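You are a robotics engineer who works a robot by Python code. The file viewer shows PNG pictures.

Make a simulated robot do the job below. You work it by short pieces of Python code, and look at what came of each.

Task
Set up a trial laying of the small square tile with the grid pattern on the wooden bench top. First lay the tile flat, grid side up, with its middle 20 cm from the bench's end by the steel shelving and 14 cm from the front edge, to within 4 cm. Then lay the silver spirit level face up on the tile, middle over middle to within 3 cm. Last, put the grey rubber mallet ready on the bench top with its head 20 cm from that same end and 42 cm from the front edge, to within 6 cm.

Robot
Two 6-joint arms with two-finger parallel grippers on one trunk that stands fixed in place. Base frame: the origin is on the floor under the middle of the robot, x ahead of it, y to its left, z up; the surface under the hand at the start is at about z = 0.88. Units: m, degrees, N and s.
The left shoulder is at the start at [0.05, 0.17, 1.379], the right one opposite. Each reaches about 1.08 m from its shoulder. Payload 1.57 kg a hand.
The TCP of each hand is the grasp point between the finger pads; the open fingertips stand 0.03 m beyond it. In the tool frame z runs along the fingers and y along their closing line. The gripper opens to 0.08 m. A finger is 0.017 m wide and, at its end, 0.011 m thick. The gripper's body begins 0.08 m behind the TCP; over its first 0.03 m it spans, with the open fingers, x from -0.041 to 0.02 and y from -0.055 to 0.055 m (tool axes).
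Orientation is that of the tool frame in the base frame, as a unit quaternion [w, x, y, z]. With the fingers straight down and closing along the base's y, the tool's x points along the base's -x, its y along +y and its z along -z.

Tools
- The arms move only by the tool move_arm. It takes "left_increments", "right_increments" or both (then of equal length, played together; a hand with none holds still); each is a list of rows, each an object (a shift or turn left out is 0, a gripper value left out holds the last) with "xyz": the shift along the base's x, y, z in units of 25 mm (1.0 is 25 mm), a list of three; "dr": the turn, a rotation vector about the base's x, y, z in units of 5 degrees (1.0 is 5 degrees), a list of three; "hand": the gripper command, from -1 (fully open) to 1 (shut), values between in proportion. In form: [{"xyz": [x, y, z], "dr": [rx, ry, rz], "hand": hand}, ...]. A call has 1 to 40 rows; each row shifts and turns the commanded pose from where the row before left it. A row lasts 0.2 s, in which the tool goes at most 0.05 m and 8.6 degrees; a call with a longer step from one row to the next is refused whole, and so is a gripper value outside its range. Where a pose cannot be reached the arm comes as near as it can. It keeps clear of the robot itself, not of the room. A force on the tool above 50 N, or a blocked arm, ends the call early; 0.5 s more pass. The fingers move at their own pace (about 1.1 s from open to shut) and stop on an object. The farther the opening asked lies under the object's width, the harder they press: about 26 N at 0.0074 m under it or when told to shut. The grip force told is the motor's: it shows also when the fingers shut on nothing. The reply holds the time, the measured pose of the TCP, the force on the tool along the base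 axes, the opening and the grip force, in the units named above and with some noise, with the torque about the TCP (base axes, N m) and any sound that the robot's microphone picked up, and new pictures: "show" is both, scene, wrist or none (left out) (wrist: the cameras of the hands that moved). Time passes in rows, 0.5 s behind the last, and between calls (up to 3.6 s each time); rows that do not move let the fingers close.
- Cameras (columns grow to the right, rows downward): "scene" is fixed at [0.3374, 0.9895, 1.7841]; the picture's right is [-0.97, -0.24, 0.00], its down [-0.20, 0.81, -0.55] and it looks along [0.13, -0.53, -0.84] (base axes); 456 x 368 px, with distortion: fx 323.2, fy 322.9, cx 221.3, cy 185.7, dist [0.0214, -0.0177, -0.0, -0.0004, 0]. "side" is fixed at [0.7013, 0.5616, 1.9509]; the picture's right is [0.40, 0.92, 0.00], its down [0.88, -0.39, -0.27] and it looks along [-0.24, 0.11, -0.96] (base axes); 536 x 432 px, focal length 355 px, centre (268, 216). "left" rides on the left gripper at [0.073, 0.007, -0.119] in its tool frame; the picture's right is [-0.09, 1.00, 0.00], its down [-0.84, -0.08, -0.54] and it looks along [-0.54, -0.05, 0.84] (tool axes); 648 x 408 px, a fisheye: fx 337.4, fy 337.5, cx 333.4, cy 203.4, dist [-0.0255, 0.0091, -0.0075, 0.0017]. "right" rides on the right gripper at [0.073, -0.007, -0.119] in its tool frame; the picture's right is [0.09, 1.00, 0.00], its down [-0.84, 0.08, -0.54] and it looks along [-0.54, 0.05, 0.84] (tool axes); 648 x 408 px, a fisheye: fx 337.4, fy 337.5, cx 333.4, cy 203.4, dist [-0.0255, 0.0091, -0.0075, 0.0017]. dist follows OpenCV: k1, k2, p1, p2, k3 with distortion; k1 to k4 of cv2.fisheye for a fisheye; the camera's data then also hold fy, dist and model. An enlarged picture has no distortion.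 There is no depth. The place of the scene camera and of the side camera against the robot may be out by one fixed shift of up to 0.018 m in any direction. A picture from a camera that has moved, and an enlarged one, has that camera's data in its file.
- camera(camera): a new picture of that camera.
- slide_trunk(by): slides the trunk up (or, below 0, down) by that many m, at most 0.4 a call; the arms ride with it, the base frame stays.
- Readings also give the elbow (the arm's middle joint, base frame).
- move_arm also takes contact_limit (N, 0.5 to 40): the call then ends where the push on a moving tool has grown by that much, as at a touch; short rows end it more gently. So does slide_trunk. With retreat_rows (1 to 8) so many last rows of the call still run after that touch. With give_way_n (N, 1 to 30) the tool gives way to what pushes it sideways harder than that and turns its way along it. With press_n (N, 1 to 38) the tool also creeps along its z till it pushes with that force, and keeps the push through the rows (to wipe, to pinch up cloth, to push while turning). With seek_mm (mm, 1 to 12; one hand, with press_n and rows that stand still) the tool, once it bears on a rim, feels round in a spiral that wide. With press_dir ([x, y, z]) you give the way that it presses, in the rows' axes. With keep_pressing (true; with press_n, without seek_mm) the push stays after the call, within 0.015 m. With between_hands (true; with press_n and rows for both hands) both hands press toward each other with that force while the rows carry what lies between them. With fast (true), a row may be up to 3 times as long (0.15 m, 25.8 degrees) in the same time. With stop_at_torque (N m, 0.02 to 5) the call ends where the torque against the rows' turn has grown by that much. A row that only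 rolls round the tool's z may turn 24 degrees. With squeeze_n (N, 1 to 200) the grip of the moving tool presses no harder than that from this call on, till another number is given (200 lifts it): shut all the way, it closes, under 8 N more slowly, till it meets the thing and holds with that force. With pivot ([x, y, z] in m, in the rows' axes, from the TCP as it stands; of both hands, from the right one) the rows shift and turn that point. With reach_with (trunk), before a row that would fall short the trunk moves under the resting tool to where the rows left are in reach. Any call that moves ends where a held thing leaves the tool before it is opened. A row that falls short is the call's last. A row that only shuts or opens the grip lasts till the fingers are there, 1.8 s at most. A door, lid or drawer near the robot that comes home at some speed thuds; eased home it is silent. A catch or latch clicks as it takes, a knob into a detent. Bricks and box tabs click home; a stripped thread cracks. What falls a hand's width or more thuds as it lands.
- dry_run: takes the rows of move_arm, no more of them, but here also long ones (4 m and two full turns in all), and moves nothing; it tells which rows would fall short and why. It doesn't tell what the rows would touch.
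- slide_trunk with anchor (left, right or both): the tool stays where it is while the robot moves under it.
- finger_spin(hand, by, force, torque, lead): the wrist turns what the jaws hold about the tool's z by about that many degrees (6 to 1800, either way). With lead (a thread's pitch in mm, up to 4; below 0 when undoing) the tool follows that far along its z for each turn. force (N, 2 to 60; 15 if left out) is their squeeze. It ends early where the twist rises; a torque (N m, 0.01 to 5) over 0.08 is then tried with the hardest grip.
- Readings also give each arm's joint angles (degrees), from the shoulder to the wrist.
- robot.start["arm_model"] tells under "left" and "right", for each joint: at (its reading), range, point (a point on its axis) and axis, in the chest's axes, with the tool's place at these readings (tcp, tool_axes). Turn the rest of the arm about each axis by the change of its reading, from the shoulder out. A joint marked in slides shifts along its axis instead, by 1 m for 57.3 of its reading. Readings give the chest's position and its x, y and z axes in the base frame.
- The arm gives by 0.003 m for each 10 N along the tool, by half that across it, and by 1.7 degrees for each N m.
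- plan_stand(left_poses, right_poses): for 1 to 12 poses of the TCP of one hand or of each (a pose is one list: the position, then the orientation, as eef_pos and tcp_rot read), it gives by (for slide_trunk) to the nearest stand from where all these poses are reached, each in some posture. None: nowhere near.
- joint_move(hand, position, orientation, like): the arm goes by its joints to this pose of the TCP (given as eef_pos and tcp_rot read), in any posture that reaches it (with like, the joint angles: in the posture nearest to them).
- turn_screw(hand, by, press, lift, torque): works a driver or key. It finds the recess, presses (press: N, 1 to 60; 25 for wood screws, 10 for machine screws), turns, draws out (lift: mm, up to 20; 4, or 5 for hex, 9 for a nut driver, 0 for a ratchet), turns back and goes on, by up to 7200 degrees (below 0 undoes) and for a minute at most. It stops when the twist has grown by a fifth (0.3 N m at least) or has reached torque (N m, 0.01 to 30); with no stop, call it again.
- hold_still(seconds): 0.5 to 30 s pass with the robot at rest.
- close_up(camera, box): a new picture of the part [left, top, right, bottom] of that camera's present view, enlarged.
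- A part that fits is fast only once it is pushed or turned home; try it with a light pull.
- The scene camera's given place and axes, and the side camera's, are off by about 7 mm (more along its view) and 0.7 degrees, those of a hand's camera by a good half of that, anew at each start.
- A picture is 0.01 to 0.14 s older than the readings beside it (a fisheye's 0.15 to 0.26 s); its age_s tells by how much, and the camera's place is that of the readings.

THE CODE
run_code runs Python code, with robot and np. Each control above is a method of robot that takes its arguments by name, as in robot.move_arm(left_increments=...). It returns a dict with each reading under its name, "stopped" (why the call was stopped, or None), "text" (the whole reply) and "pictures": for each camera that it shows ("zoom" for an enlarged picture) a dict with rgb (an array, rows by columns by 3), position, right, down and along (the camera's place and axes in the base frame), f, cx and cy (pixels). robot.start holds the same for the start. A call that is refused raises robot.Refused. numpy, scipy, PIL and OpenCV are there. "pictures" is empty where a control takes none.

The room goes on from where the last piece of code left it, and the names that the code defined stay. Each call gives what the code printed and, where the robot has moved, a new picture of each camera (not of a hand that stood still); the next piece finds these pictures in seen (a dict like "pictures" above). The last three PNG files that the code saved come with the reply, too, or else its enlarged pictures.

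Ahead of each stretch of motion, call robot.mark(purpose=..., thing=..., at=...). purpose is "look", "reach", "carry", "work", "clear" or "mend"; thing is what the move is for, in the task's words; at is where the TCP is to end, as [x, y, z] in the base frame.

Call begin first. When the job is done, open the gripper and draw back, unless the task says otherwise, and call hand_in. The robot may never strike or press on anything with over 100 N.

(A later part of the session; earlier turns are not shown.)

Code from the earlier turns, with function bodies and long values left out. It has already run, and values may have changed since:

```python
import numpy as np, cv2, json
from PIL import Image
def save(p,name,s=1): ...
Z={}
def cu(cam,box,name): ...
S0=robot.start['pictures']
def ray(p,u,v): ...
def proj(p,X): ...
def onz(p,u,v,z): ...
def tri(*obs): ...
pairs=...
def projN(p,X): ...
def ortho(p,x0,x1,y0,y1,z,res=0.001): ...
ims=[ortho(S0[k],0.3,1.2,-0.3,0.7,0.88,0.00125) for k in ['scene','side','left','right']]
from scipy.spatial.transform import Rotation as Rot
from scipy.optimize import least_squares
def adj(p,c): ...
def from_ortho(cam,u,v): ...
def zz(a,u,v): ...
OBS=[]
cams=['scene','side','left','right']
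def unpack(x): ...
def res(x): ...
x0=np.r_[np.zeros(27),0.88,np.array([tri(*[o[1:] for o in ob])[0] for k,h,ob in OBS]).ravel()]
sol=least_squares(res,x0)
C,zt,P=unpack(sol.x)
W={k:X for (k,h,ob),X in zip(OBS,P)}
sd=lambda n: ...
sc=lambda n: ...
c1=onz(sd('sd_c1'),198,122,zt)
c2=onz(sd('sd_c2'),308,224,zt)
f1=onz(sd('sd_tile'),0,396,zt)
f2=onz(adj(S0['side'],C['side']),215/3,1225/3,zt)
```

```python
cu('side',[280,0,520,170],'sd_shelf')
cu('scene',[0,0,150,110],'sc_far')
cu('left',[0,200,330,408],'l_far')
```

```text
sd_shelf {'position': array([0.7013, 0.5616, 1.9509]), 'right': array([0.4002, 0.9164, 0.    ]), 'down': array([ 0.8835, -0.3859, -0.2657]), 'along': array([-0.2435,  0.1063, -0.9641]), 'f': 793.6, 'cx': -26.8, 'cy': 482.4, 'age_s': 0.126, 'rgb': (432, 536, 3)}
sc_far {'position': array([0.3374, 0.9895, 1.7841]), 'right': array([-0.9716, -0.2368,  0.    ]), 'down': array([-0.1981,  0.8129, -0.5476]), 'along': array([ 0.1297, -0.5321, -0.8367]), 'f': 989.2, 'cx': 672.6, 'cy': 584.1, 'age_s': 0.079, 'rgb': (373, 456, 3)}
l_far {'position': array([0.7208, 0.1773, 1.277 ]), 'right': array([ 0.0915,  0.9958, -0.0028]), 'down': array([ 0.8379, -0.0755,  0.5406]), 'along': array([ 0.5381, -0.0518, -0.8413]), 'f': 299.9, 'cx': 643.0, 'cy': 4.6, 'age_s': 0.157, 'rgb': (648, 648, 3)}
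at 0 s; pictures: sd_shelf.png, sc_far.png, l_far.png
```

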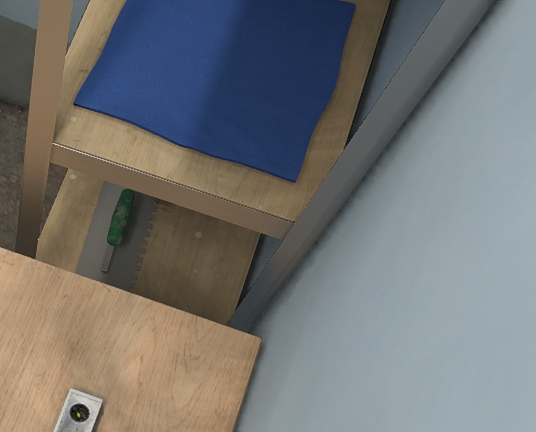

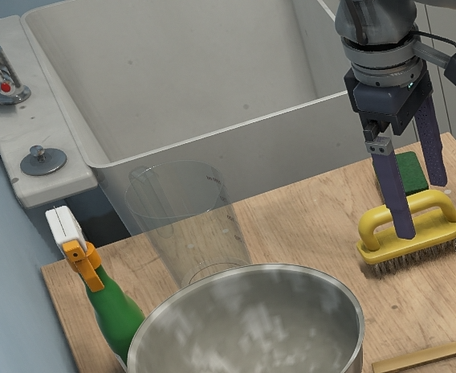

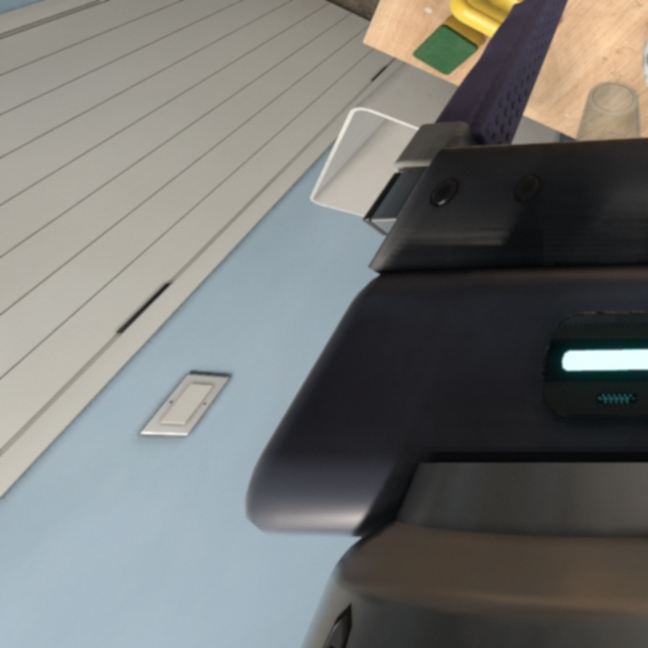

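```python
c1=np.array([-0.045,0.7235]); a=np.radians(-45.1); U=np.array([np.cos(a),np.sin(a)]); N=np.array([-U[1],U[0]])
def bench(X): d=np.array(X)[:2]-c1; return np.array([d@U,d@N])
def base(u,n): return c1+u*U+n*N
def dirv(deg): return np.array([np.cos(np.radians(deg)),np.sin(np.radians(deg))])
last=dict(robot.start)
def upd(r,show=True):
    global last
    last.update({k:v for k,v in r.items() if k!='pictures'})
    if show: print(r['text'])
    return r
def Rq(q): return Rot.from_quat([q[1],q[2],q[3],q[0]])
R0=Rq([0,0,1,0])
def Ryaw(psi): return Rot.from_euler('z',psi,degrees=True)*R0
def yaw(q):
    y=Rq(q).as_matrix()[:,1]; return np.degrees(np.arctan2(y[1],y[0]))-90
def prof(n,ramp=3):
    w=np.array([min(1,(i+0.7)/ramp,(n-1-i+0.7)/ramp) for i in range(n)]); return w/w.sum()
def rows(d,rv=(0,0,0),n=None,vmax=0.04,wmax=7,ramp=3,hand=None):
    d=np.array(d,float); rv=np.array(rv,float)
    if n is None:
        n=1
        while prof(n,ramp).max()*np.linalg.norm(d)>vmax or prof(n,ramp).max()*np.linalg.norm(rv)>wmax: n+=1
    out=[{'xyz':list(map(float,d*w/0.025)),'dr':list(map(float,rv*w/5))} for w in prof(n,ramp)]
    if hand is not None:
        for o in out: o['hand']=hand
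    return out
def to(xy,psi,**k):
    p=np.array(last['left_eef_pos']); d=np.r_[np.array(xy)-p[:2],0]
    rv=(Ryaw(psi)*Rq(last['left_tcp_rot']).inv()).as_rotvec(degrees=True)
    return rows(d,rv,**k)
start=W['tile_d'][:2]+0.008*dirv(123.4)
L=to(start,-56.6); Rr=rows([-0.175,-0.056,0],n=len(L))
print(len(L),start,base(.2,.14),base(.2,.42))
t=robot.dry_run(left_increments=L,right_increments=Rr)['text']; print(t)
if 'every row' in t:
    robot.mark(purpose='reach',thing='small square tile with the grid pattern',at=[float(start[0]),float(start[1]),0.915])
    r=upd(robot.move_arm(left_increments=L,right_increments=Rr,show='wrist')); PA=r['pictures']['left']
    if r['stopped'] is None:
        r=upd(robot.slide_trunk(by=-0.21))
```

```text
13 [0.432  0.3665] [0.1953 0.6807] [0.3937 0.8783]
every row is in reach
time_s: 3.5
left_eef_pos: [0.4314, 0.3669, 1.1579]
left_tcp_rot: [0.0, 0.472, 0.881, 0.002]
left_ft_force: [0.1, 0.0, -0.1]
left_wrist_torque: [-0.02, 0.02, 0.0]
left_grip_width: 0.08
left_finger_force: 0.2
left_joint angles: [27.2, 0.0, 0.1, 1.5, 0.0, -89.8, -83.6]
left_elbow: [0.3403, 0.3209, 1.3795]
right_eef_pos: [0.5038, -0.0244, 1.1587]
right_tcp_rot: [0.0, 0.0, 1.0, 0.0]
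right_ft_force: [0.0, -0.1, 0.5]
right_wrist_torque: [-0.01, 0.03, 0.0]
right_grip_width: 0.08
right_finger_force: 0.0
right_joint angles: [-17.8, 0.0, 1.7, 2.7, 0.0, -90.1, 17.8]
right_elbow: [0.4092, -0.0537, 1.3818]
left joints allow a turn about the tool's z of: [80.0, -250.0]
right joints allow a turn about the tool's z of: [150.0, -190.0]
trunk travel left (down, up): [-0.884, 0.086]
chest position: [0.0006, 0.0001, 1.3785]
chest axes: [[1.0, 0.0, -0.0001], [0.0, 1.0, -0.0005], [0.0001, 0.0005, 1.0]]
time_s: 6.2
left_eef_pos: [0.4318, 0.3658, 0.9479]
left_tcp_rot: [0.0, 0.471, 0.882, 0.002]
left_ft_force: [0.3, -0.1, -0.1]
left_wrist_torque: [0.0, 0.02, 0.01]
left_grip_width: 0.08
left_finger_force: 0.1
left_joint angles: [27.1, 0.0, 0.1, 1.4, 0.0, -89.8, -83.4]
left_elbow: [0.3411, 0.3183, 1.1696]
right_eef_pos: [0.503, -0.024, 0.9472]
right_tcp_rot: [0.0, 0.0, 1.0, 0.001]
right_ft_force: [0.2, -0.2, 0.2]
right_wrist_torque: [-0.03, -0.02, 0.0]
right_grip_width: 0.08
right_finger_force: 0.2
right_joint angles: [-17.8, 0.0, 1.7, 2.7, 0.0, -90.1, 17.8]
right_elbow: [0.4057, -0.0566, 1.1678]
trunk travel left (down, up): [-0.674, 0.296]
chest position: [-0.0002, 0.0011, 1.1685]
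chest axes: [[1.0, 0.0, -0.0001], [0.0, 1.0, -0.0005], [0.0001, 0.0005, 1.0]]
at 6 s; pictures: scene, right, left, side
```

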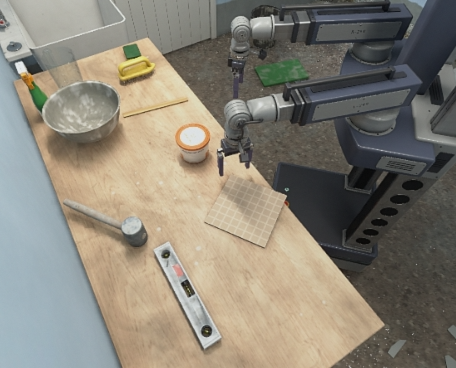

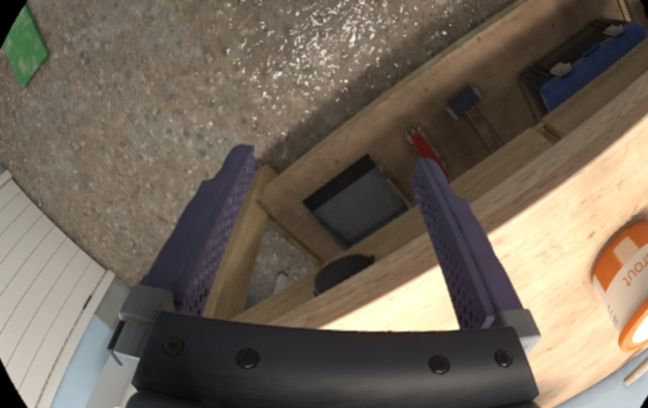

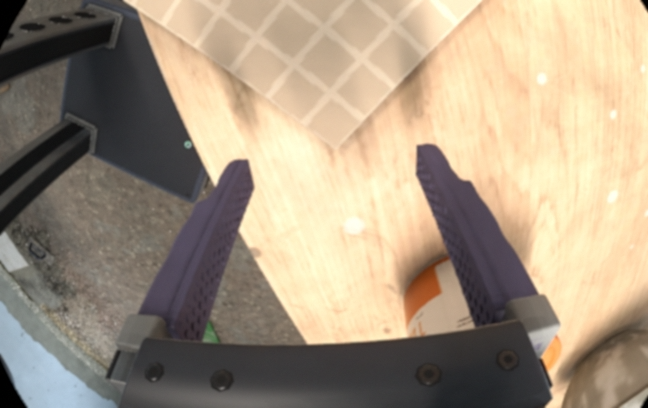

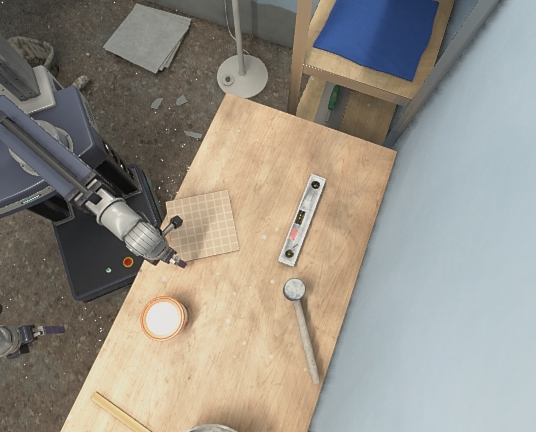

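```python
PB=seen['left']; SB=dict(seen)
cu('scene',[195,165,300,255],'sc_tile2')
cu('side',[150,175,255,270],'sd_tile2')
A=np.hstack([Z['sc_tile']['rgb'],Z['sc_tile2']['rgb']]); Image.fromarray(A).save('a.png')
A=np.hstack([Z['sd_tile']['rgb'],Z['sd_tile2']['rgb']]); Image.fromarray(A).save('b.png')
Image.fromarray(np.vstack([PA['rgb'],PB['rgb']])).resize((972,1224),Image.LANCZOS).save('c.png')
```

```text
sc_tile2 {'position': array([0.3374, 0.9895, 1.7841]), 'right': array([-0.9716, -0.2368,  0.    ]), 'down': array([-0.1981,  0.8129, -0.5476]), 'along': array([ 0.1297, -0.5321, -0.8367]), 'f': 1337.3, 'cx': 119.6, 'cy': 85.6, 'age_s': 0.12, 'rgb': (373, 456, 3)}
sd_tile2 {'position': array([0.7013, 0.5616, 1.9509]), 'right': array([0.4002, 0.9164, 0.    ]), 'down': array([ 0.8835, -0.3859, -0.2657]), 'along': array([-0.2435,  0.1063, -0.9641]), 'f': 1616.0, 'cx': 565.9, 'cy': 186.4, 'age_s': 0.101, 'rgb': (432, 536, 3)}
at 7 s; pictures: a.png, b.png, c.png
```

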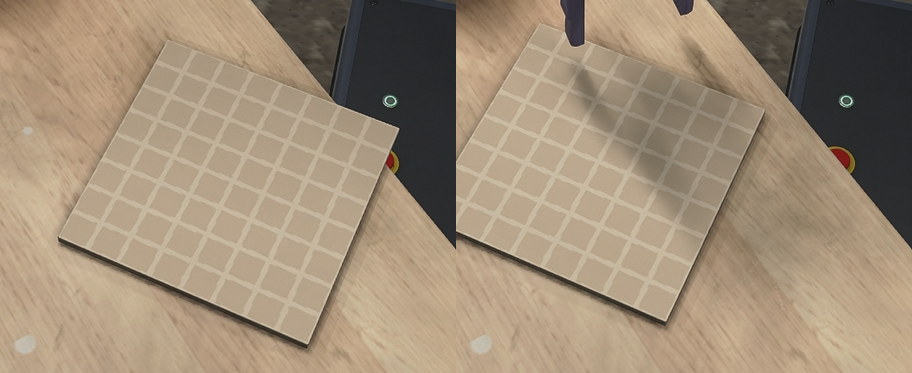

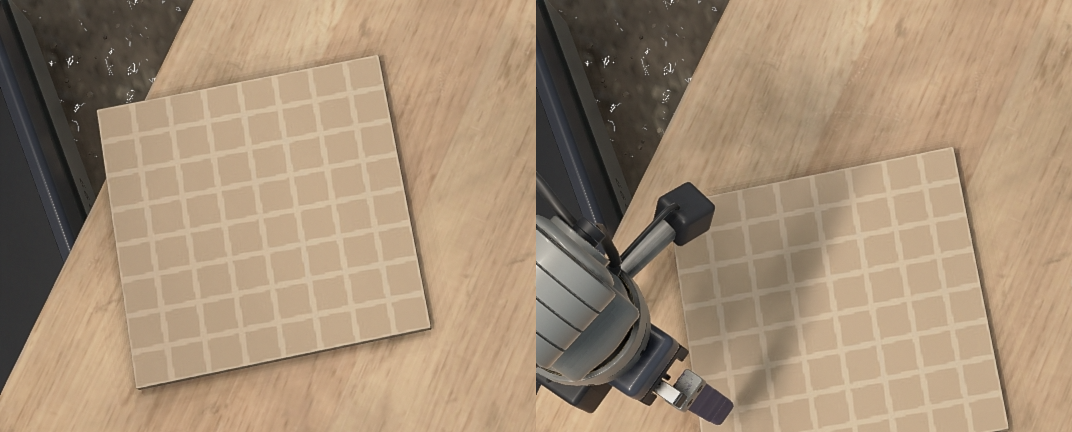

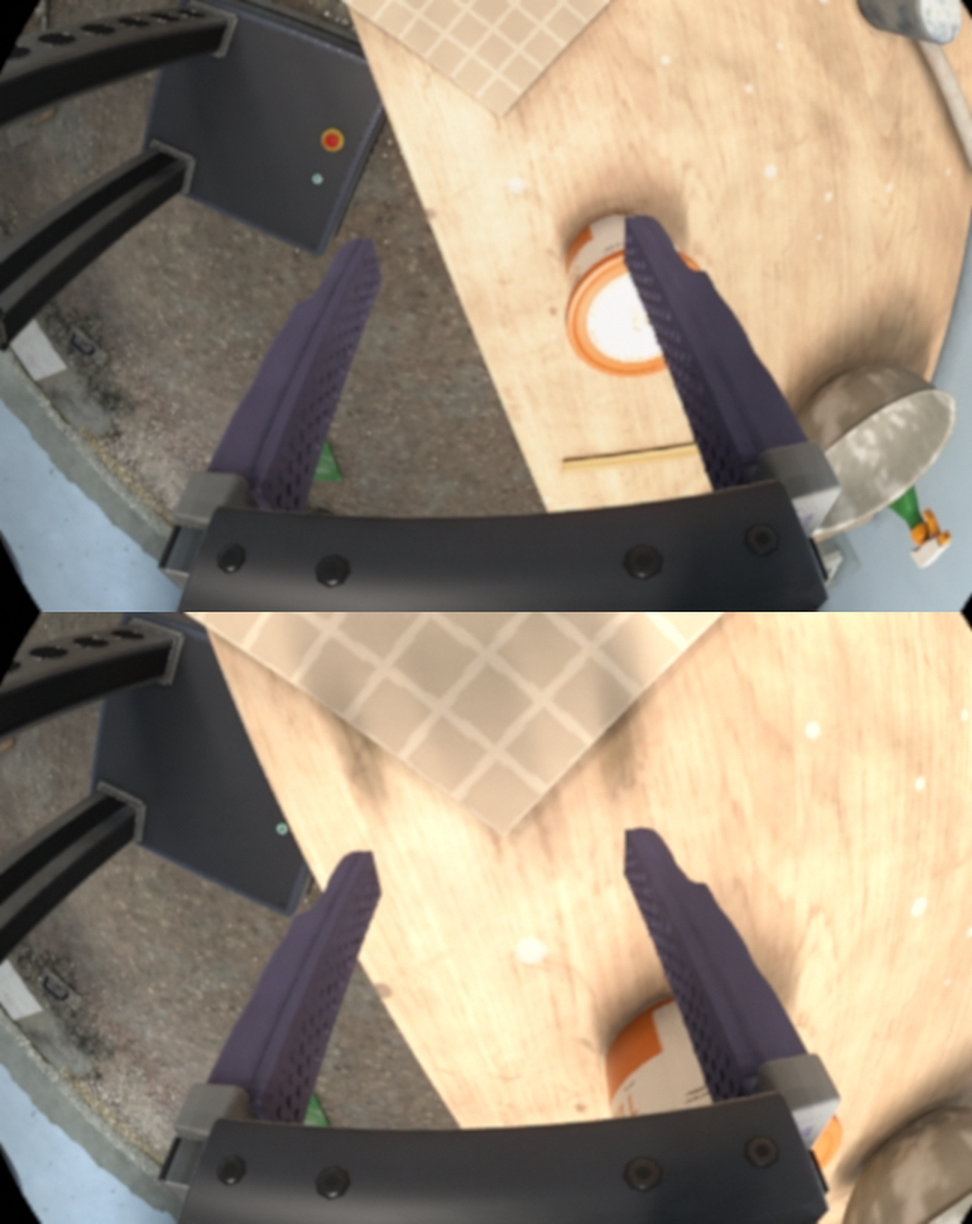

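```python
r=robot.camera(camera='left'); PC=r['pictures']['left']; print(r['text'])
cu('scene',[165,150,295,260],'sc_tile3')
cu('side',[150,190,270,300],'sd_tile3')
save(PC,'c.png',2)
```

```text
taken
sc_tile3 {'position': array([0.3374, 0.9895, 1.7841]), 'right': array([-0.9716, -0.2368,  0.    ]), 'down': array([-0.1981,  0.8129, -0.5476]), 'along': array([ 0.1297, -0.5321, -0.8367]), 'f': 1094.6, 'cx': 198.4, 'cy': 120.8, 'age_s': 0.12, 'rgb': (373, 456, 3)}
sd_tile3 {'position': array([0.7013, 0.5616, 1.9509]), 'right': array([0.4002, 0.9164, 0.    ]), 'down': array([ 0.8835, -0.3859, -0.2657]), 'along': array([-0.2435,  0.1063, -0.9641]), 'f': 1395.6, 'cx': 495.8, 'cy': 102.1, 'age_s': 0.101, 'rgb': (432, 536, 3)}
at 7 s; pictures: sc_tile3.png, sd_tile3.png, c.png
```

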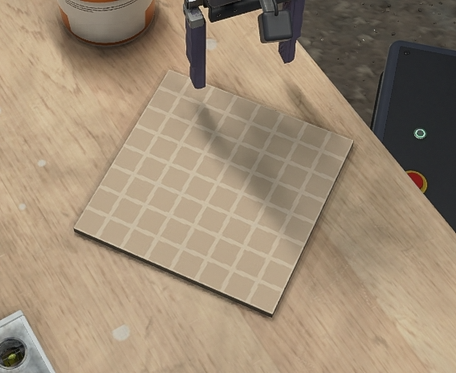

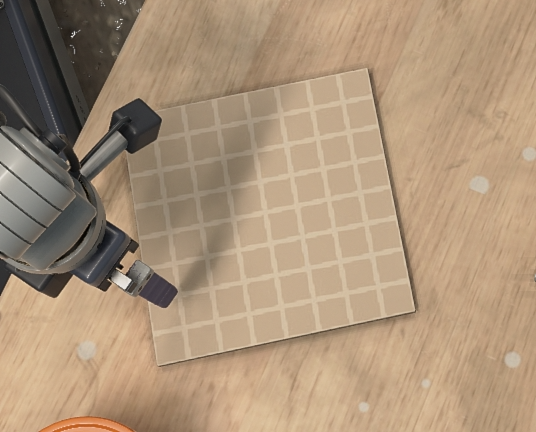

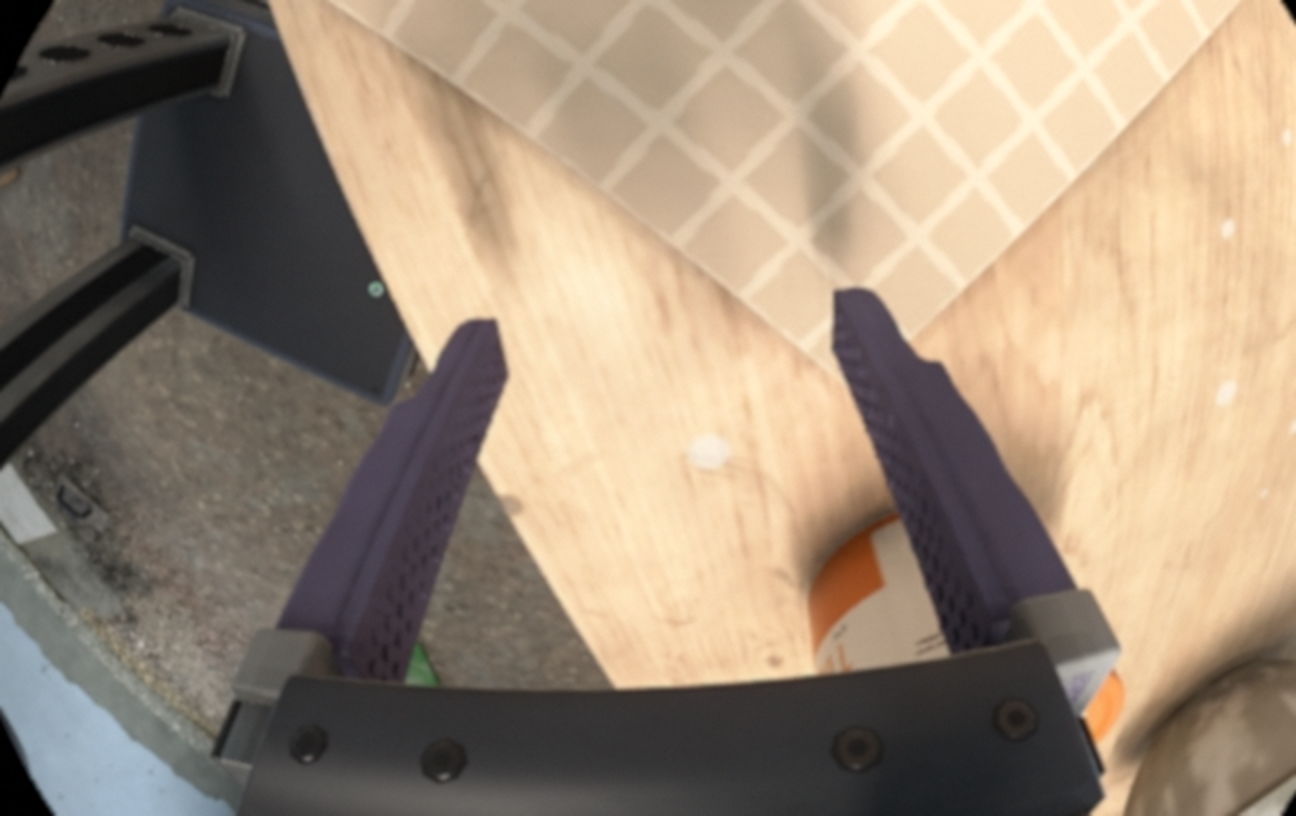

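```python
r=upd(robot.hold_still(seconds=1.0))
cu('side',[150,190,270,300],'sd_tile4')
print('diff',np.abs(cv2.GaussianBlur(Z['sd_tile4']['rgb'],(0,0),1.5).astype(float)-cv2.GaussianBlur(Z['sd_tile3']['rgb'],(0,0),1.5)).mean())
zt_=zt+0.007
t2={'b':onz(sd('sd_tile3'),368,68,zt_),'c':onz(sd('sd_tile3'),414,311,zt_),'d':onz(sd('sd_tile3'),158,365,zt_)}
t3={'o':onz(sc('sc_tile3'),352.5,143,zt_),'b':onz(sc('sc_tile3'),272,314,zt_),'c':onz(sc('sc_tile3'),74,229,zt_),'d':onz(sc('sc_tile3'),168,69,zt_)}
print(t2);print(t3)
# hand camera: earlier corner from two heights, and present edges
print('corner earlier',tri((PA,499/1.5,117/1.5),(PB,504/1.5,(838-612)/1.5)))
print('spot s8',tri((PA,516/1.5,184/1.5),(PC,707/2,452/2)),W['s8'])
print('spot s6',tri((PA,770/1.5,171/1.5),(PC,1226/2,393/2)),W['s6'])
e1=[onz(PC,u/2,v/2,zt_) for u,v in [(383,37),(603,190),(741,300),(825,370)]]
e2=[onz(PC,u/2,v/2,zt_) for u,v in [(1205,40),(1076,178),(967,287),(915,335)]]
def line(P):
    P=np.array(P)[:,:2]; m=P.mean(0); d=np.linalg.svd(P-m)[2][0]; return m,d
def isect(a,b):
    t=np.linalg.solve(np.c_[a[1],-b[1]],b[0]-a[0]); return a[0]+t[0]*a[1]
l1,l2=line(e1),line(e2); print(isect(l1,l2),[np.degrees(np.arctan2(l[1][1],l[1][0])) for l in (l1,l2)])
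# fingertips in the hand camera
p=np.array(last['left_eef_pos']);M=Rq(last['left_tcp_rot']).as_matrix()
for x,y in [(0.0085,0.04),(-0.0085,0.04),(0.0085,-0.04),(-0.0085,-0.04)]:
    print(x,y,2*proj(PC,p+M@[x,y,0.03]))
```

```text
time_s: 7.7
left_eef_pos: [0.4318, 0.3658, 0.9483]
left_tcp_rot: [0.0, 0.471, 0.882, 0.002]
left_ft_force: [0.6, 0.2, -1.0]
left_mean force: [-0.07, -0.09, 0.05]
left_wrist_torque: [0.02, -0.03, -0.01]
left_grip_width: 0.08
left_finger_force: 0.0
left_joint angles: [27.1, 0.0, 0.1, 1.4, 0.0, -89.8, -83.4]
left_elbow: [0.3411, 0.3183, 1.1696]
right_eef_pos: [0.5029, -0.024, 0.9476]
right_tcp_rot: [0.001, 0.0, 1.0, 0.001]
right_ft_force: [-1.2, -0.3, -0.3]
right_mean force: [-0.06, 0.35, -0.09]
right_wrist_torque: [-0.01, -0.02, 0.01]
right_grip_width: 0.08
right_finger_force: 0.1
right_joint angles: [-17.8, 0.0, 1.7, 2.7, 0.0, -90.0, 17.8]
right_elbow: [0.4057, -0.0566, 1.1678]
trunk travel left (down, up): [-0.674, 0.296]
chest position: [-0.0002, 0.0011, 1.1689]
chest axes: [[1.0, 0.0, -0.0001], [0.0, 1.0, -0.0005], [0.0001, 0.0005, 1.0]]
sd_tile4 {'position': array([0.7013, 0.5616, 1.9509]), 'right': array([0.4002, 0.9164, 0.    ]), 'down': array([ 0.8835, -0.3859, -0.2657]), 'along': array([-0.2435,  0.1063, -0.9641]), 'f': 1395.6, 'cx': 495.8, 'cy': 102.1, 'age_s': 0.099, 'rgb': (432, 536, 3)}
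diff 2.7316196793808736
{'b': array([0.3561, 0.5928, 0.8899]), 'c': array([0.549 , 0.5519, 0.8899]), 'd': array([0.5094, 0.3598, 0.8899])}
{'o': array([0.3141, 0.401 , 0.8899]), 'b': array([0.3534, 0.592 , 0.8899]), 'c': array([0.5457, 0.5535, 0.8899]), 'd': array([0.5083, 0.3582, 0.8899])}
corner earlier (array([0.4334, 0.3629, 0.8941]), [0.0005, 0.0005])
spot s8 (array([0.472 , 0.3184, 0.8875]), [0.0003, 0.0003]) [0.4762 0.3126 0.8827]
spot s6 (array([0.6623, 0.4466, 0.8837]), [0.0001, 0.0001]) [0.6634 0.4428 0.8828]
[0.5003 0.3616] [np.float64(-11.404725866279609), np.float64(-101.6549383727775)]
0.0085 0.04 [831.8183 284.43  ]
-0.0085 0.04 [830.5241 345.7955]
0.0085 -0.04 [507.4855 312.0531]
-0.0085 -0.04 [520.6758 371.0718]
at 8 s; pictures: scene, side, sd_tile4.png
```

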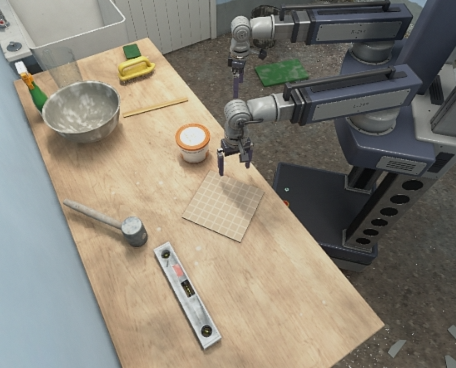

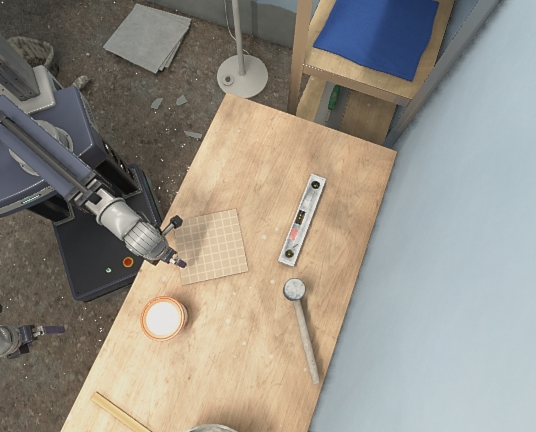

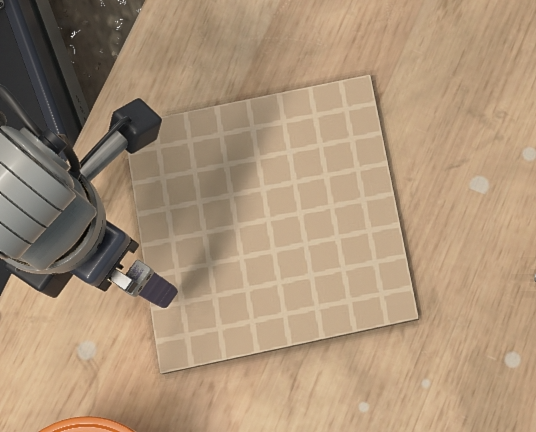

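```python
r=upd(robot.hold_still(seconds=1.0),False)
cu('side',[150,190,270,300],'sd_tile5')
print('diff',np.abs(cv2.GaussianBlur(Z['sd_tile4']['rgb'],(0,0),1.5).astype(float)-cv2.GaussianBlur(Z['sd_tile5']['rgb'],(0,0),1.5)).mean())
cu('scene',[165,150,295,260],'sc_tile5')
PC=robot.camera(camera='left')['pictures']['left']; save(PC,'c.png',2)
```

```text
sd_tile5 {'position': array([0.7013, 0.5616, 1.9509]), 'right': array([0.4002, 0.9164, 0.    ]), 'down': array([ 0.8835, -0.3859, -0.2657]), 'along': array([-0.2435,  0.1063, -0.9641]), 'f': 1395.6, 'cx': 495.8, 'cy': 102.1, 'age_s': 0.097, 'rgb': (432, 536, 3)}
diff 0.2742306983600516
sc_tile5 {'position': array([0.3374, 0.9895, 1.7841]), 'right': array([-0.9716, -0.2368,  0.    ]), 'down': array([-0.1981,  0.8129, -0.5476]), 'along': array([ 0.1297, -0.5321, -0.8367]), 'f': 1094.6, 'cx': 198.4, 'cy': 120.8, 'age_s': 0.116, 'rgb': (373, 456, 3)}
at 9 s; pictures: scene, side, sd_tile5.png, sc_tile5.png, c.png
```

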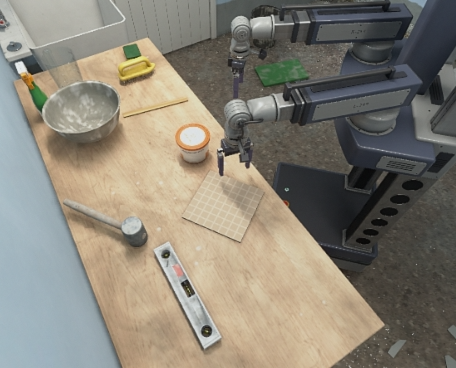

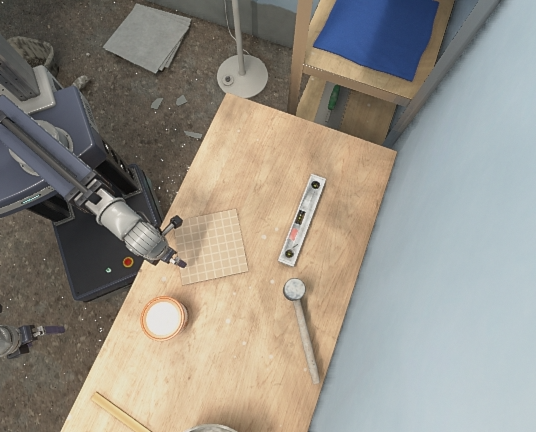

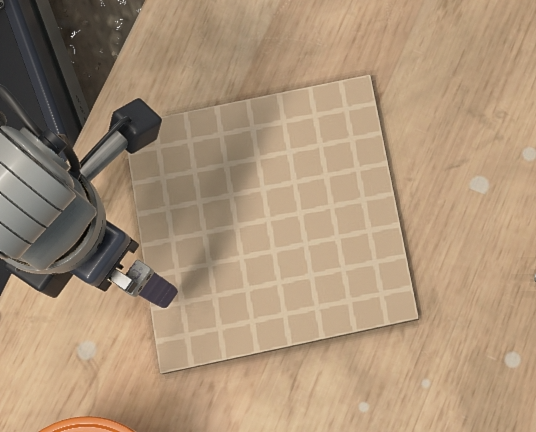

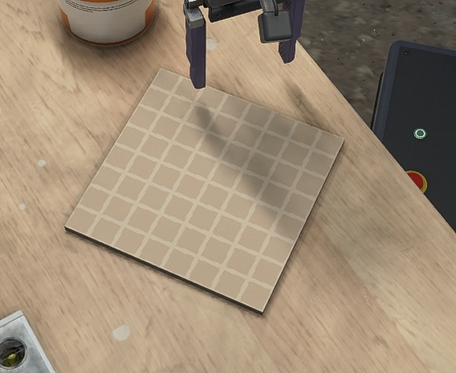

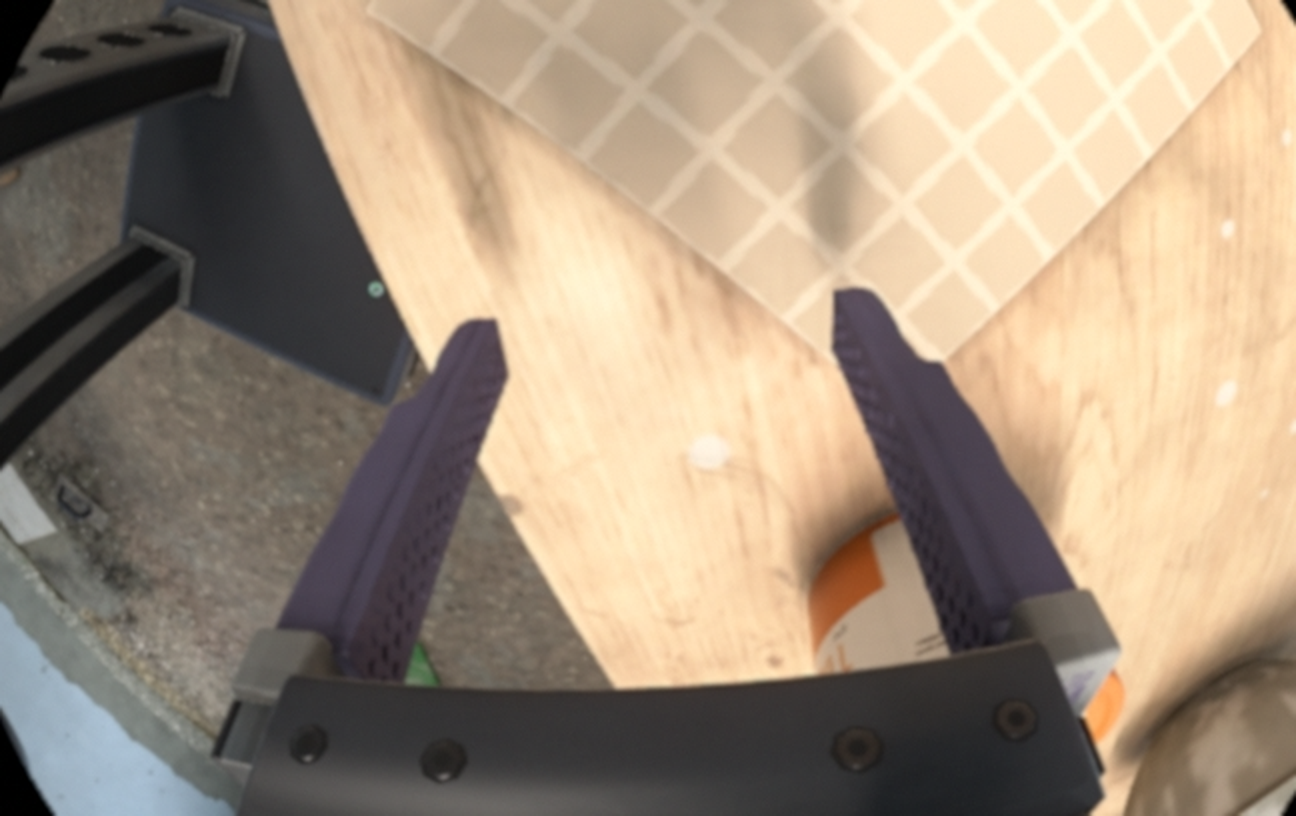

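```python
zt_=zt+0.0075
t2={'b':onz(sd('sd_tile5'),371,75,zt_),'c':onz(sd('sd_tile5'),418,319,zt_),'d':onz(sd('sd_tile5'),161,373,zt_)}
t3={'o':onz(sc('sc_tile5'),344,141,zt_),'b':onz(sc('sc_tile5'),263,311,zt_),'c':onz(sc('sc_tile5'),65,226.5,zt_),'d':onz(sc('sc_tile5'),161,67,zt_)}
print(t2);print(t3)
e1=[onz(PC,u/2,v/2,zt_) for u,v in [(367,12),(505,105),(652,217),(786,322)]]
e2=[onz(PC,u/2,v/2,zt_) for u,v in [(1261,35),(1148,163),(1055,255),(946,360)]]
l1,l2=line(e1),line(e2); dh=isect(l1,l2); print(dh,e1[0],e2[0],[np.degrees(np.arctan2(l[1][1],l[1][0])) for l in (l1,l2)])
dcorner=0.7*dh+0.3*t3['d'][:2]
start=dcorner+0.014*dirv(123.4); print(dcorner,start,'tub dist',np.linalg.norm(start-W['tub'][:2]))
L=to(start,-56.6,vmax=0.025)
robot.mark(purpose='reach',thing='small square tile with the grid pattern',at=[float(start[0]),float(start[1]),0.914])
r=upd(robot.move_arm(left_increments=L,show='wrist')); PD=r['pictures']['left']
```

```text
{'b': array([0.3626, 0.5928, 0.8904]), 'c': array([0.5559, 0.5524, 0.8904]), 'd': array([0.5159, 0.36  , 0.8904])}
{'o': array([0.3224, 0.401 , 0.8904]), 'b': array([0.3616, 0.5914, 0.8904]), 'c': array([0.5544, 0.5533, 0.8904]), 'd': array([0.5156, 0.3578, 0.8904])}
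[0.515  0.3621] [0.321  0.4012 0.8904] [0.5562 0.5558 0.8904] [np.float64(-11.361542325982217), np.float64(-102.01514928063273)]
[0.5152 0.3609] [0.5075 0.3725] tub dist 0.11338238821327332
time_s: 10.3
left_eef_pos: [0.5067, 0.372, 0.9481]
left_tcp_rot: [0.0, 0.475, 0.88, 0.001]
left_ft_force: [-0.1, 0.4, 0.6]
left_wrist_torque: [0.0, -0.02, 0.01]
left_grip_width: 0.08
left_finger_force: 0.0
left_joint angles: [23.9, 0.0, 2.2, 3.5, 0.0, -89.9, -80.7]
left_elbow: [0.4159, 0.3287, 1.1687]
right_eef_pos: [0.5031, -0.024, 0.9475]
right_tcp_rot: [0.0, 0.0, 1.0, 0.001]
right_ft_force: [-0.2, -0.1, 0.4]
right_wrist_torque: [0.01, -0.02, 0.02]
right_grip_width: 0.08
right_finger_force: 0.1
right_joint angles: [-17.8, 0.0, 1.7, 2.7, 0.0, -90.0, 17.8]
right_elbow: [0.4057, -0.0566, 1.1678]
left joints allow a turn about the tool's z of: [90.0, -250.0]
trunk travel left (down, up): [-0.674, 0.296]
chest position: [-0.0, 0.0011, 1.1689]
chest axes: [[1.0, 0.0, -0.0002], [0.0, 1.0, -0.0005], [0.0002, 0.0005, 1.0]]
at 10 s; pictures: scene, left, side
```

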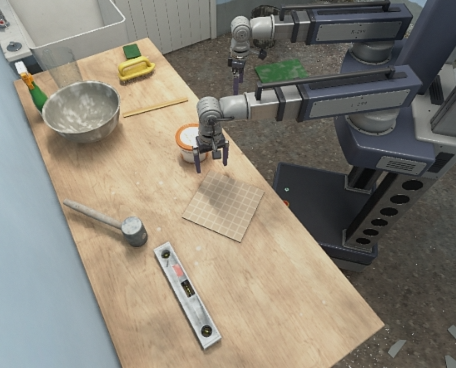

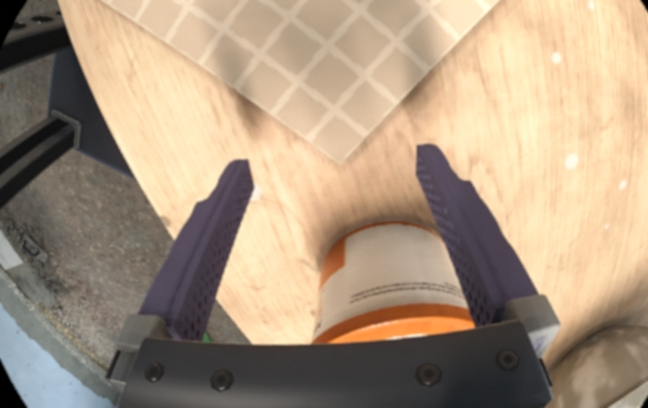

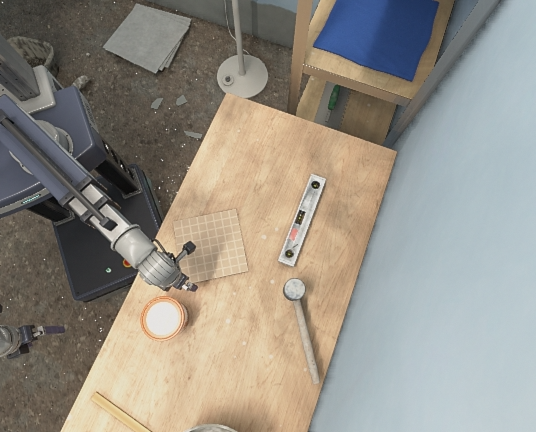

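```python
print('corner',onz(PD,342.5,163.5,zt_))
r=upd(robot.slide_trunk(by=-0.042,contact_limit=3))
```

```text
corner [0.5184 0.3642 0.8904]
time_s: 13.4
left_eef_pos: [0.5072, 0.3725, 0.9101]
left_tcp_rot: [-0.001, 0.476, 0.88, 0.0]
left_ft_force: [0.5, 0.3, 1.4]
left_wrist_torque: [0.1, -0.1, -0.02]
left_grip_width: 0.08
left_finger_force: 0.1
left_joint angles: [23.9, 0.0, 2.2, 3.5, -0.1, -90.1, -80.8]
left_elbow: [0.4136, 0.3331, 1.1331]
right_eef_pos: [0.5025, -0.0248, 0.9096]
right_tcp_rot: [0.001, 0.0, 1.0, 0.001]
right_ft_force: [0.4, -0.1, 0.7]
right_wrist_torque: [0.01, 0.03, 0.03]
right_grip_width: 0.08
right_finger_force: 0.1
right_joint angles: [-17.8, 0.0, 1.7, 2.7, 0.0, -90.0, 17.8]
right_elbow: [0.4075, -0.0546, 1.1298]
trunk travel left (down, up): [-0.636, 0.334]
chest position: [0.0, 0.0013, 1.1297]
chest axes: [[1.0, 0.0, 0.0], [0.0, 1.0, -0.0004], [0.0, 0.0004, 1.0]]
stopped: the force on the tool changed by as much as was asked; the commanded pose is now the measured one
at 13 s; pictures: scene, right, left, side
```

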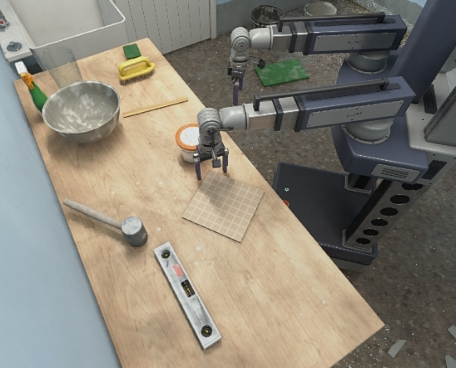

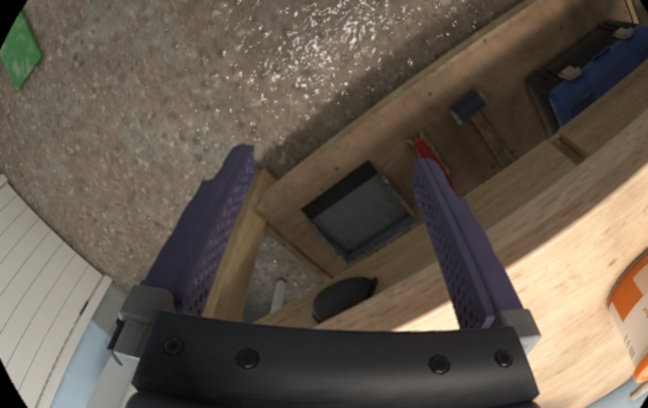

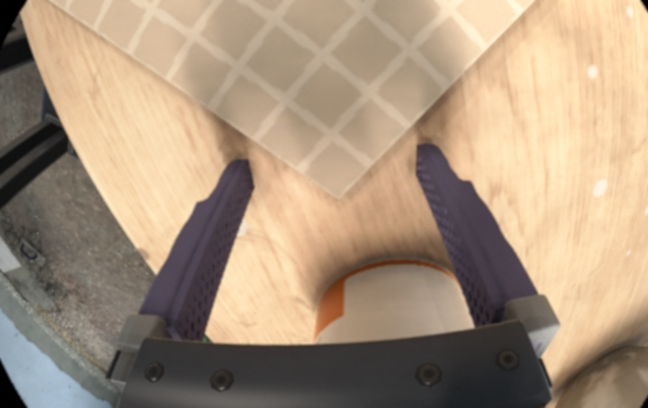

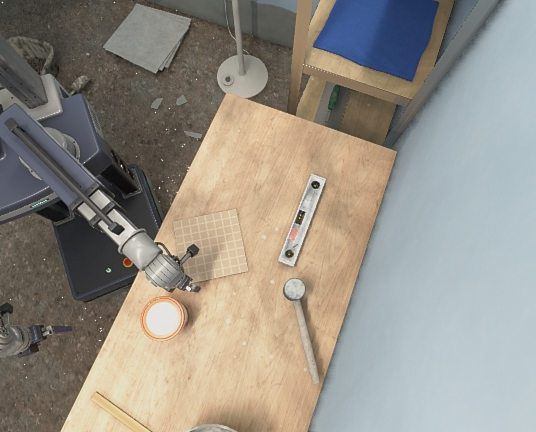

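```python
PE=seen['left']; ZT=0.880
dh=onz(PE,339.5,200,ZT+0.008)[:2]
e1=[onz(PE,u,v,ZT+0.008) for u,v in [(167,78),(250,139),(339.5,200)]]
e2=[onz(PE,u,v,ZT+0.008) for u,v in [(486,50),(412,124),(339.5,200)]]
print(dh,[np.degrees(np.arctan2(l[1][1],l[1][0])) for l in (line(e1),line(e2))])
h0,h1=123.4,179.9
cs=dh+0.1395*dirv(h0); ce=base(0.2,0.14); print('centre',cs,bench(cs),ce)
ch=ce-cs; Lc=np.linalg.norm(ch); am=np.degrees(np.arctan2(ch[1],ch[0])); dth=np.radians(h1-h0); Rr_=Lc/2/np.sin(dth/2); a0=np.radians(am)-dth/2
def centre(s): return cs+Rr_*np.array([np.sin(a0+dth*s)-np.sin(a0),-np.cos(a0+dth*s)+np.cos(a0)])
p0=np.array(last['left_eef_pos'][:2]); y0=yaw(last['left_tcp_rot'])
pc=cs-0.1075*dirv(h0)
way=[(p0+(pc-p0)*f,y0+(h0-180-y0)*f) for f in (0.25,0.6,1.0)]
w=np.array([0.4,0.6,0.8]+[1]*14+[0.8,0.6,0.4,0.2]); ss=np.cumsum(w)/w.sum()
for s in ss:
    h=h0+(h1-h0)*s; way.append((centre(s)-0.1075*dirv(h),h-180))
L=[];pp,yy=p0,y0
for q,ps in way:
    L.append({'xyz':[float((q[0]-pp[0])/0.025),float((q[1]-pp[1])/0.025),0.0],'dr':[0,0,float((ps-yy)/5)]}); pp,yy=q,ps
print([np.round(bench(centre(s)),3).tolist() for s in (0,.25,.5,.75,1)], way[-1], max(np.linalg.norm(l['xyz'])*0.025 for l in L))
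t=robot.dry_run(left_increments=L)['text']; print(t)
if 'every row' in t:
    robot.mark(purpose='carry',thing='small square tile with the grid pattern',at=[float(way[-1][0][0]),float(way[-1][0][1]),0.912])
    r=upd(robot.slide_trunk(by=0.0022),False); print(r['left_eef_pos'],r['left_ft_force'])
    r=upd(robot.move_arm(left_increments=L))
```

```text
[0.5171 0.3609] [np.float64(-12.132920204161389), np.float64(-101.55912463611922)]
centre [0.4403 0.4774] [0.5169 0.17  ] [0.1953 0.6807]
[[0.517, 0.17], [0.437, 0.192], [0.355, 0.195], [0.274, 0.177], [0.2, 0.14]] (array([0.3028, 0.6805]), np.float64(-0.09999999999999432)) 0.020640524783174092
every row is in reach
[0.5073, 0.3732, 0.9123] [-0.2, -0.7, -0.2]
time_s: 19.1
left_eef_pos: [0.3032, 0.6812, 0.9121]
left_tcp_rot: [0.0, 0.001, 1.0, -0.002]
left_ft_force: [2.1, -0.2, 1.1]
left_wrist_torque: [-0.03, -0.05, -0.02]
left_grip_width: 0.08
left_finger_force: 0.0
left_joint angles: [63.7, 0.0, 4.3, 5.4, 0.0, -90.1, -63.8]
left_elbow: [0.2592, 0.5915, 1.1314]
right_eef_pos: [0.504, -0.0237, 0.9125]
right_tcp_rot: [0.0, 0.0, 1.0, 0.0]
right_ft_force: [1.0, -0.2, 0.2]
right_wrist_torque: [0.01, -0.02, -0.01]
right_grip_width: 0.08
right_finger_force: 0.1
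right_joint angles: [-17.7, 0.0, 1.7, 2.7, 0.0, -90.1, 17.7]
right_elbow: [0.411, -0.0565, 1.1325]
left joints allow a turn about the tool's z of: [100.0, -230.0]
trunk travel left (down, up): [-0.638, 0.332]
chest position: [0.0007, 0.0011, 1.1326]
chest axes: [[1.0, 0.0, -0.0001], [0.0, 1.0, -0.0008], [0.0001, 0.0008, 1.0]]
at 19 s; pictures: scene, left, side
```

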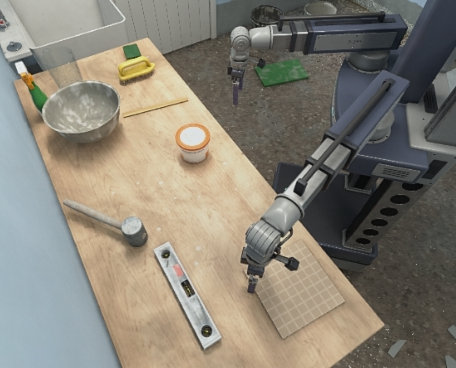

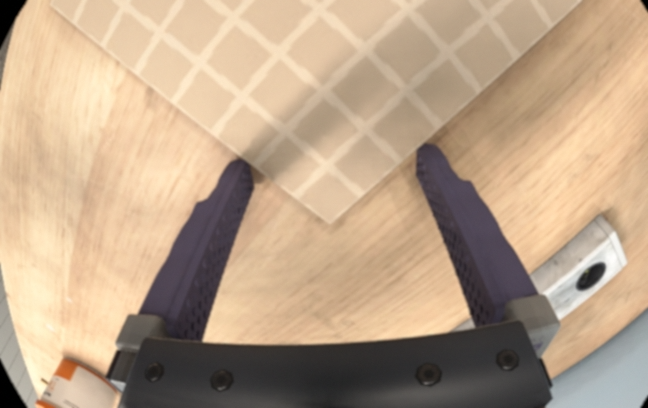

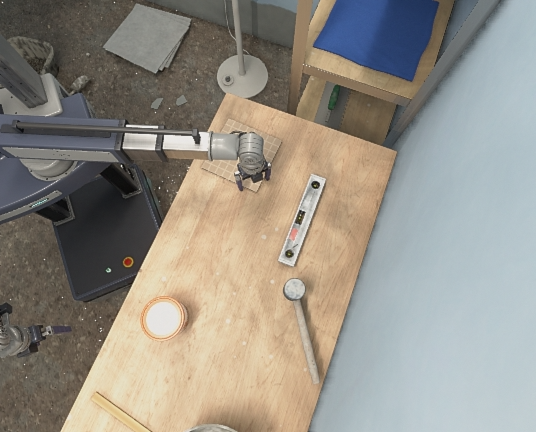

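```python
PF=seen['left']
cu('scene',[240,225,395,350],'sc_tile6')
cu('side',[185,85,310,205],'sd_tile6')
zz_=ZT+0.008
dh=onz(PF,331,224,zz_)[:2]; o=onz(PF,50,6,zz_)[:2]
e2=[onz(PF,u,v,zz_) for u,v in [(581,0),(444,125),(331,224)]]
a1=np.degrees(np.arctan2(*(o-dh)[::-1])); d2=e2[0][:2]-dh; a2=np.degrees(np.arctan2(d2[1],d2[0]))
print(dh,o,np.linalg.norm(o-dh),a1,a2)
hh=((a1%360)+(a2%360))/2; tc=dh+0.1395*dirv(hh); print(hh,tc,bench(tc))
```

```text
sc_tile6 {'position': array([0.3374, 0.9895, 1.7841]), 'right': array([-0.9716, -0.2368,  0.    ]), 'down': array([-0.1981,  0.8129, -0.5476]), 'along': array([ 0.1297, -0.5321, -0.8367]), 'f': 955.2, 'cx': -55.2, 'cy': -113.7, 'age_s': 0.104, 'rgb': (373, 456, 3)}
sd_tile6 {'position': array([0.7013, 0.5616, 1.9509]), 'right': array([0.4002, 0.9164, 0.    ]), 'down': array([ 0.8835, -0.3859, -0.2657]), 'along': array([-0.2435,  0.1063, -0.9641]), 'f': 1279.3, 'cx': 341.8, 'cy': 471.6, 'age_s': 0.085, 'rgb': (432, 536, 3)}
[0.3346 0.6768] [0.1858 0.5429] 0.20021967550325057 -137.9981919419574 131.70543752720437
176.85362279262347 [0.1953 0.6845] [0.1972 0.1427]
at 19 s; pictures: sc_tile6.png, sd_tile6.png
```

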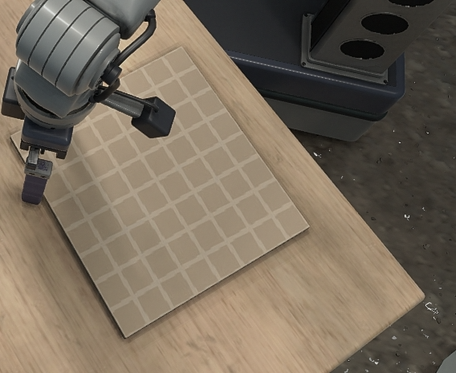

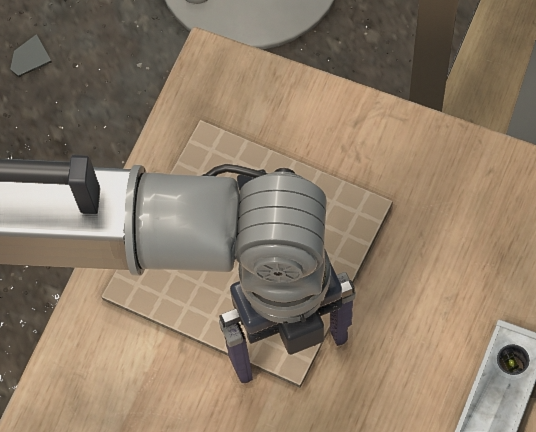

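```python
zq=zt+0.008
q=[onz(sd('sd_tile6'),u,v,zq) for u,v in [(201,120),(393,201),(301,384),(102,297)]]
print('tile (side)',bench(np.mean(q,0)),'bench corner',bench(onz(sd('sd_tile6'),193,27,zt)))
lv=np.array([W[k] for k in ['lv_a','lv_b','lv_c','lv_d']]); lc=lv.mean(0); ax=(lv[0]+lv[1]-lv[2]-lv[3])/2; lang=np.degrees(np.arctan2(ax[1],ax[0])); print(lc,lang,np.linalg.norm(ax))
p=np.array(last['left_eef_pos'])
robot.mark(purpose='clear',thing='small square tile with the grid pattern',at=[float(p[0]+0.015),float(p[1]+0.002),float(p[2]+0.055)])
r=upd(robot.move_arm(left_increments=rows([0.015,0.002,0],n=2)),False)
r=upd(robot.slide_trunk(by=0.055),False); print(r['left_eef_pos'],r['stopped'])
robot.mark(purpose='reach',thing='silver spirit level',at=[float(lc[0]),float(lc[1]),0.915])
r=upd(robot.move_arm(left_increments=to(lc[:2],lang,vmax=0.035)))
```

```text
tile (side) [0.1996 0.1418] bench corner [ 0.0012 -0.0003]
[0.4764 0.7679 0.9053] -45.098849680256315 0.2953027427549578
[0.3182, 0.6829, 0.9676] None
time_s: 23.5
left_eef_pos: [0.4753, 0.7681, 0.9657]
left_tcp_rot: [-0.002, 0.381, 0.924, -0.002]
left_ft_force: [-0.7, 1.3, 1.0]
left_wrist_torque: [0.02, 0.03, 0.0]
left_grip_width: 0.08
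left_finger_force: 0.1
left_joint angles: [54.5, 0.0, 9.1, 10.1, -0.2, -90.2, -99.3]
left_elbow: [0.4185, 0.6883, 1.1894]
right_eef_pos: [0.5035, -0.0232, 0.9676]
right_tcp_rot: [0.0, 0.0, 1.0, 0.0]
right_ft_force: [0.0, -0.8, 0.0]
right_wrist_torque: [0.0, -0.03, 0.0]
right_grip_width: 0.08
right_finger_force: 0.1
right_joint angles: [-17.7, 0.0, 1.7, 2.7, 0.0, -90.0, 17.7]
right_elbow: [0.4078, -0.0553, 1.1876]
left joints allow a turn about the tool's z of: [70.0, -270.0]
trunk travel left (down, up): [-0.693, 0.277]
chest position: [0.0007, 0.0013, 1.1886]
chest axes: [[1.0, 0.0, -0.0002], [0.0, 1.0, -0.0011], [0.0002, 0.0011, 1.0]]
at 24 s; pictures: scene, right, left, side
```

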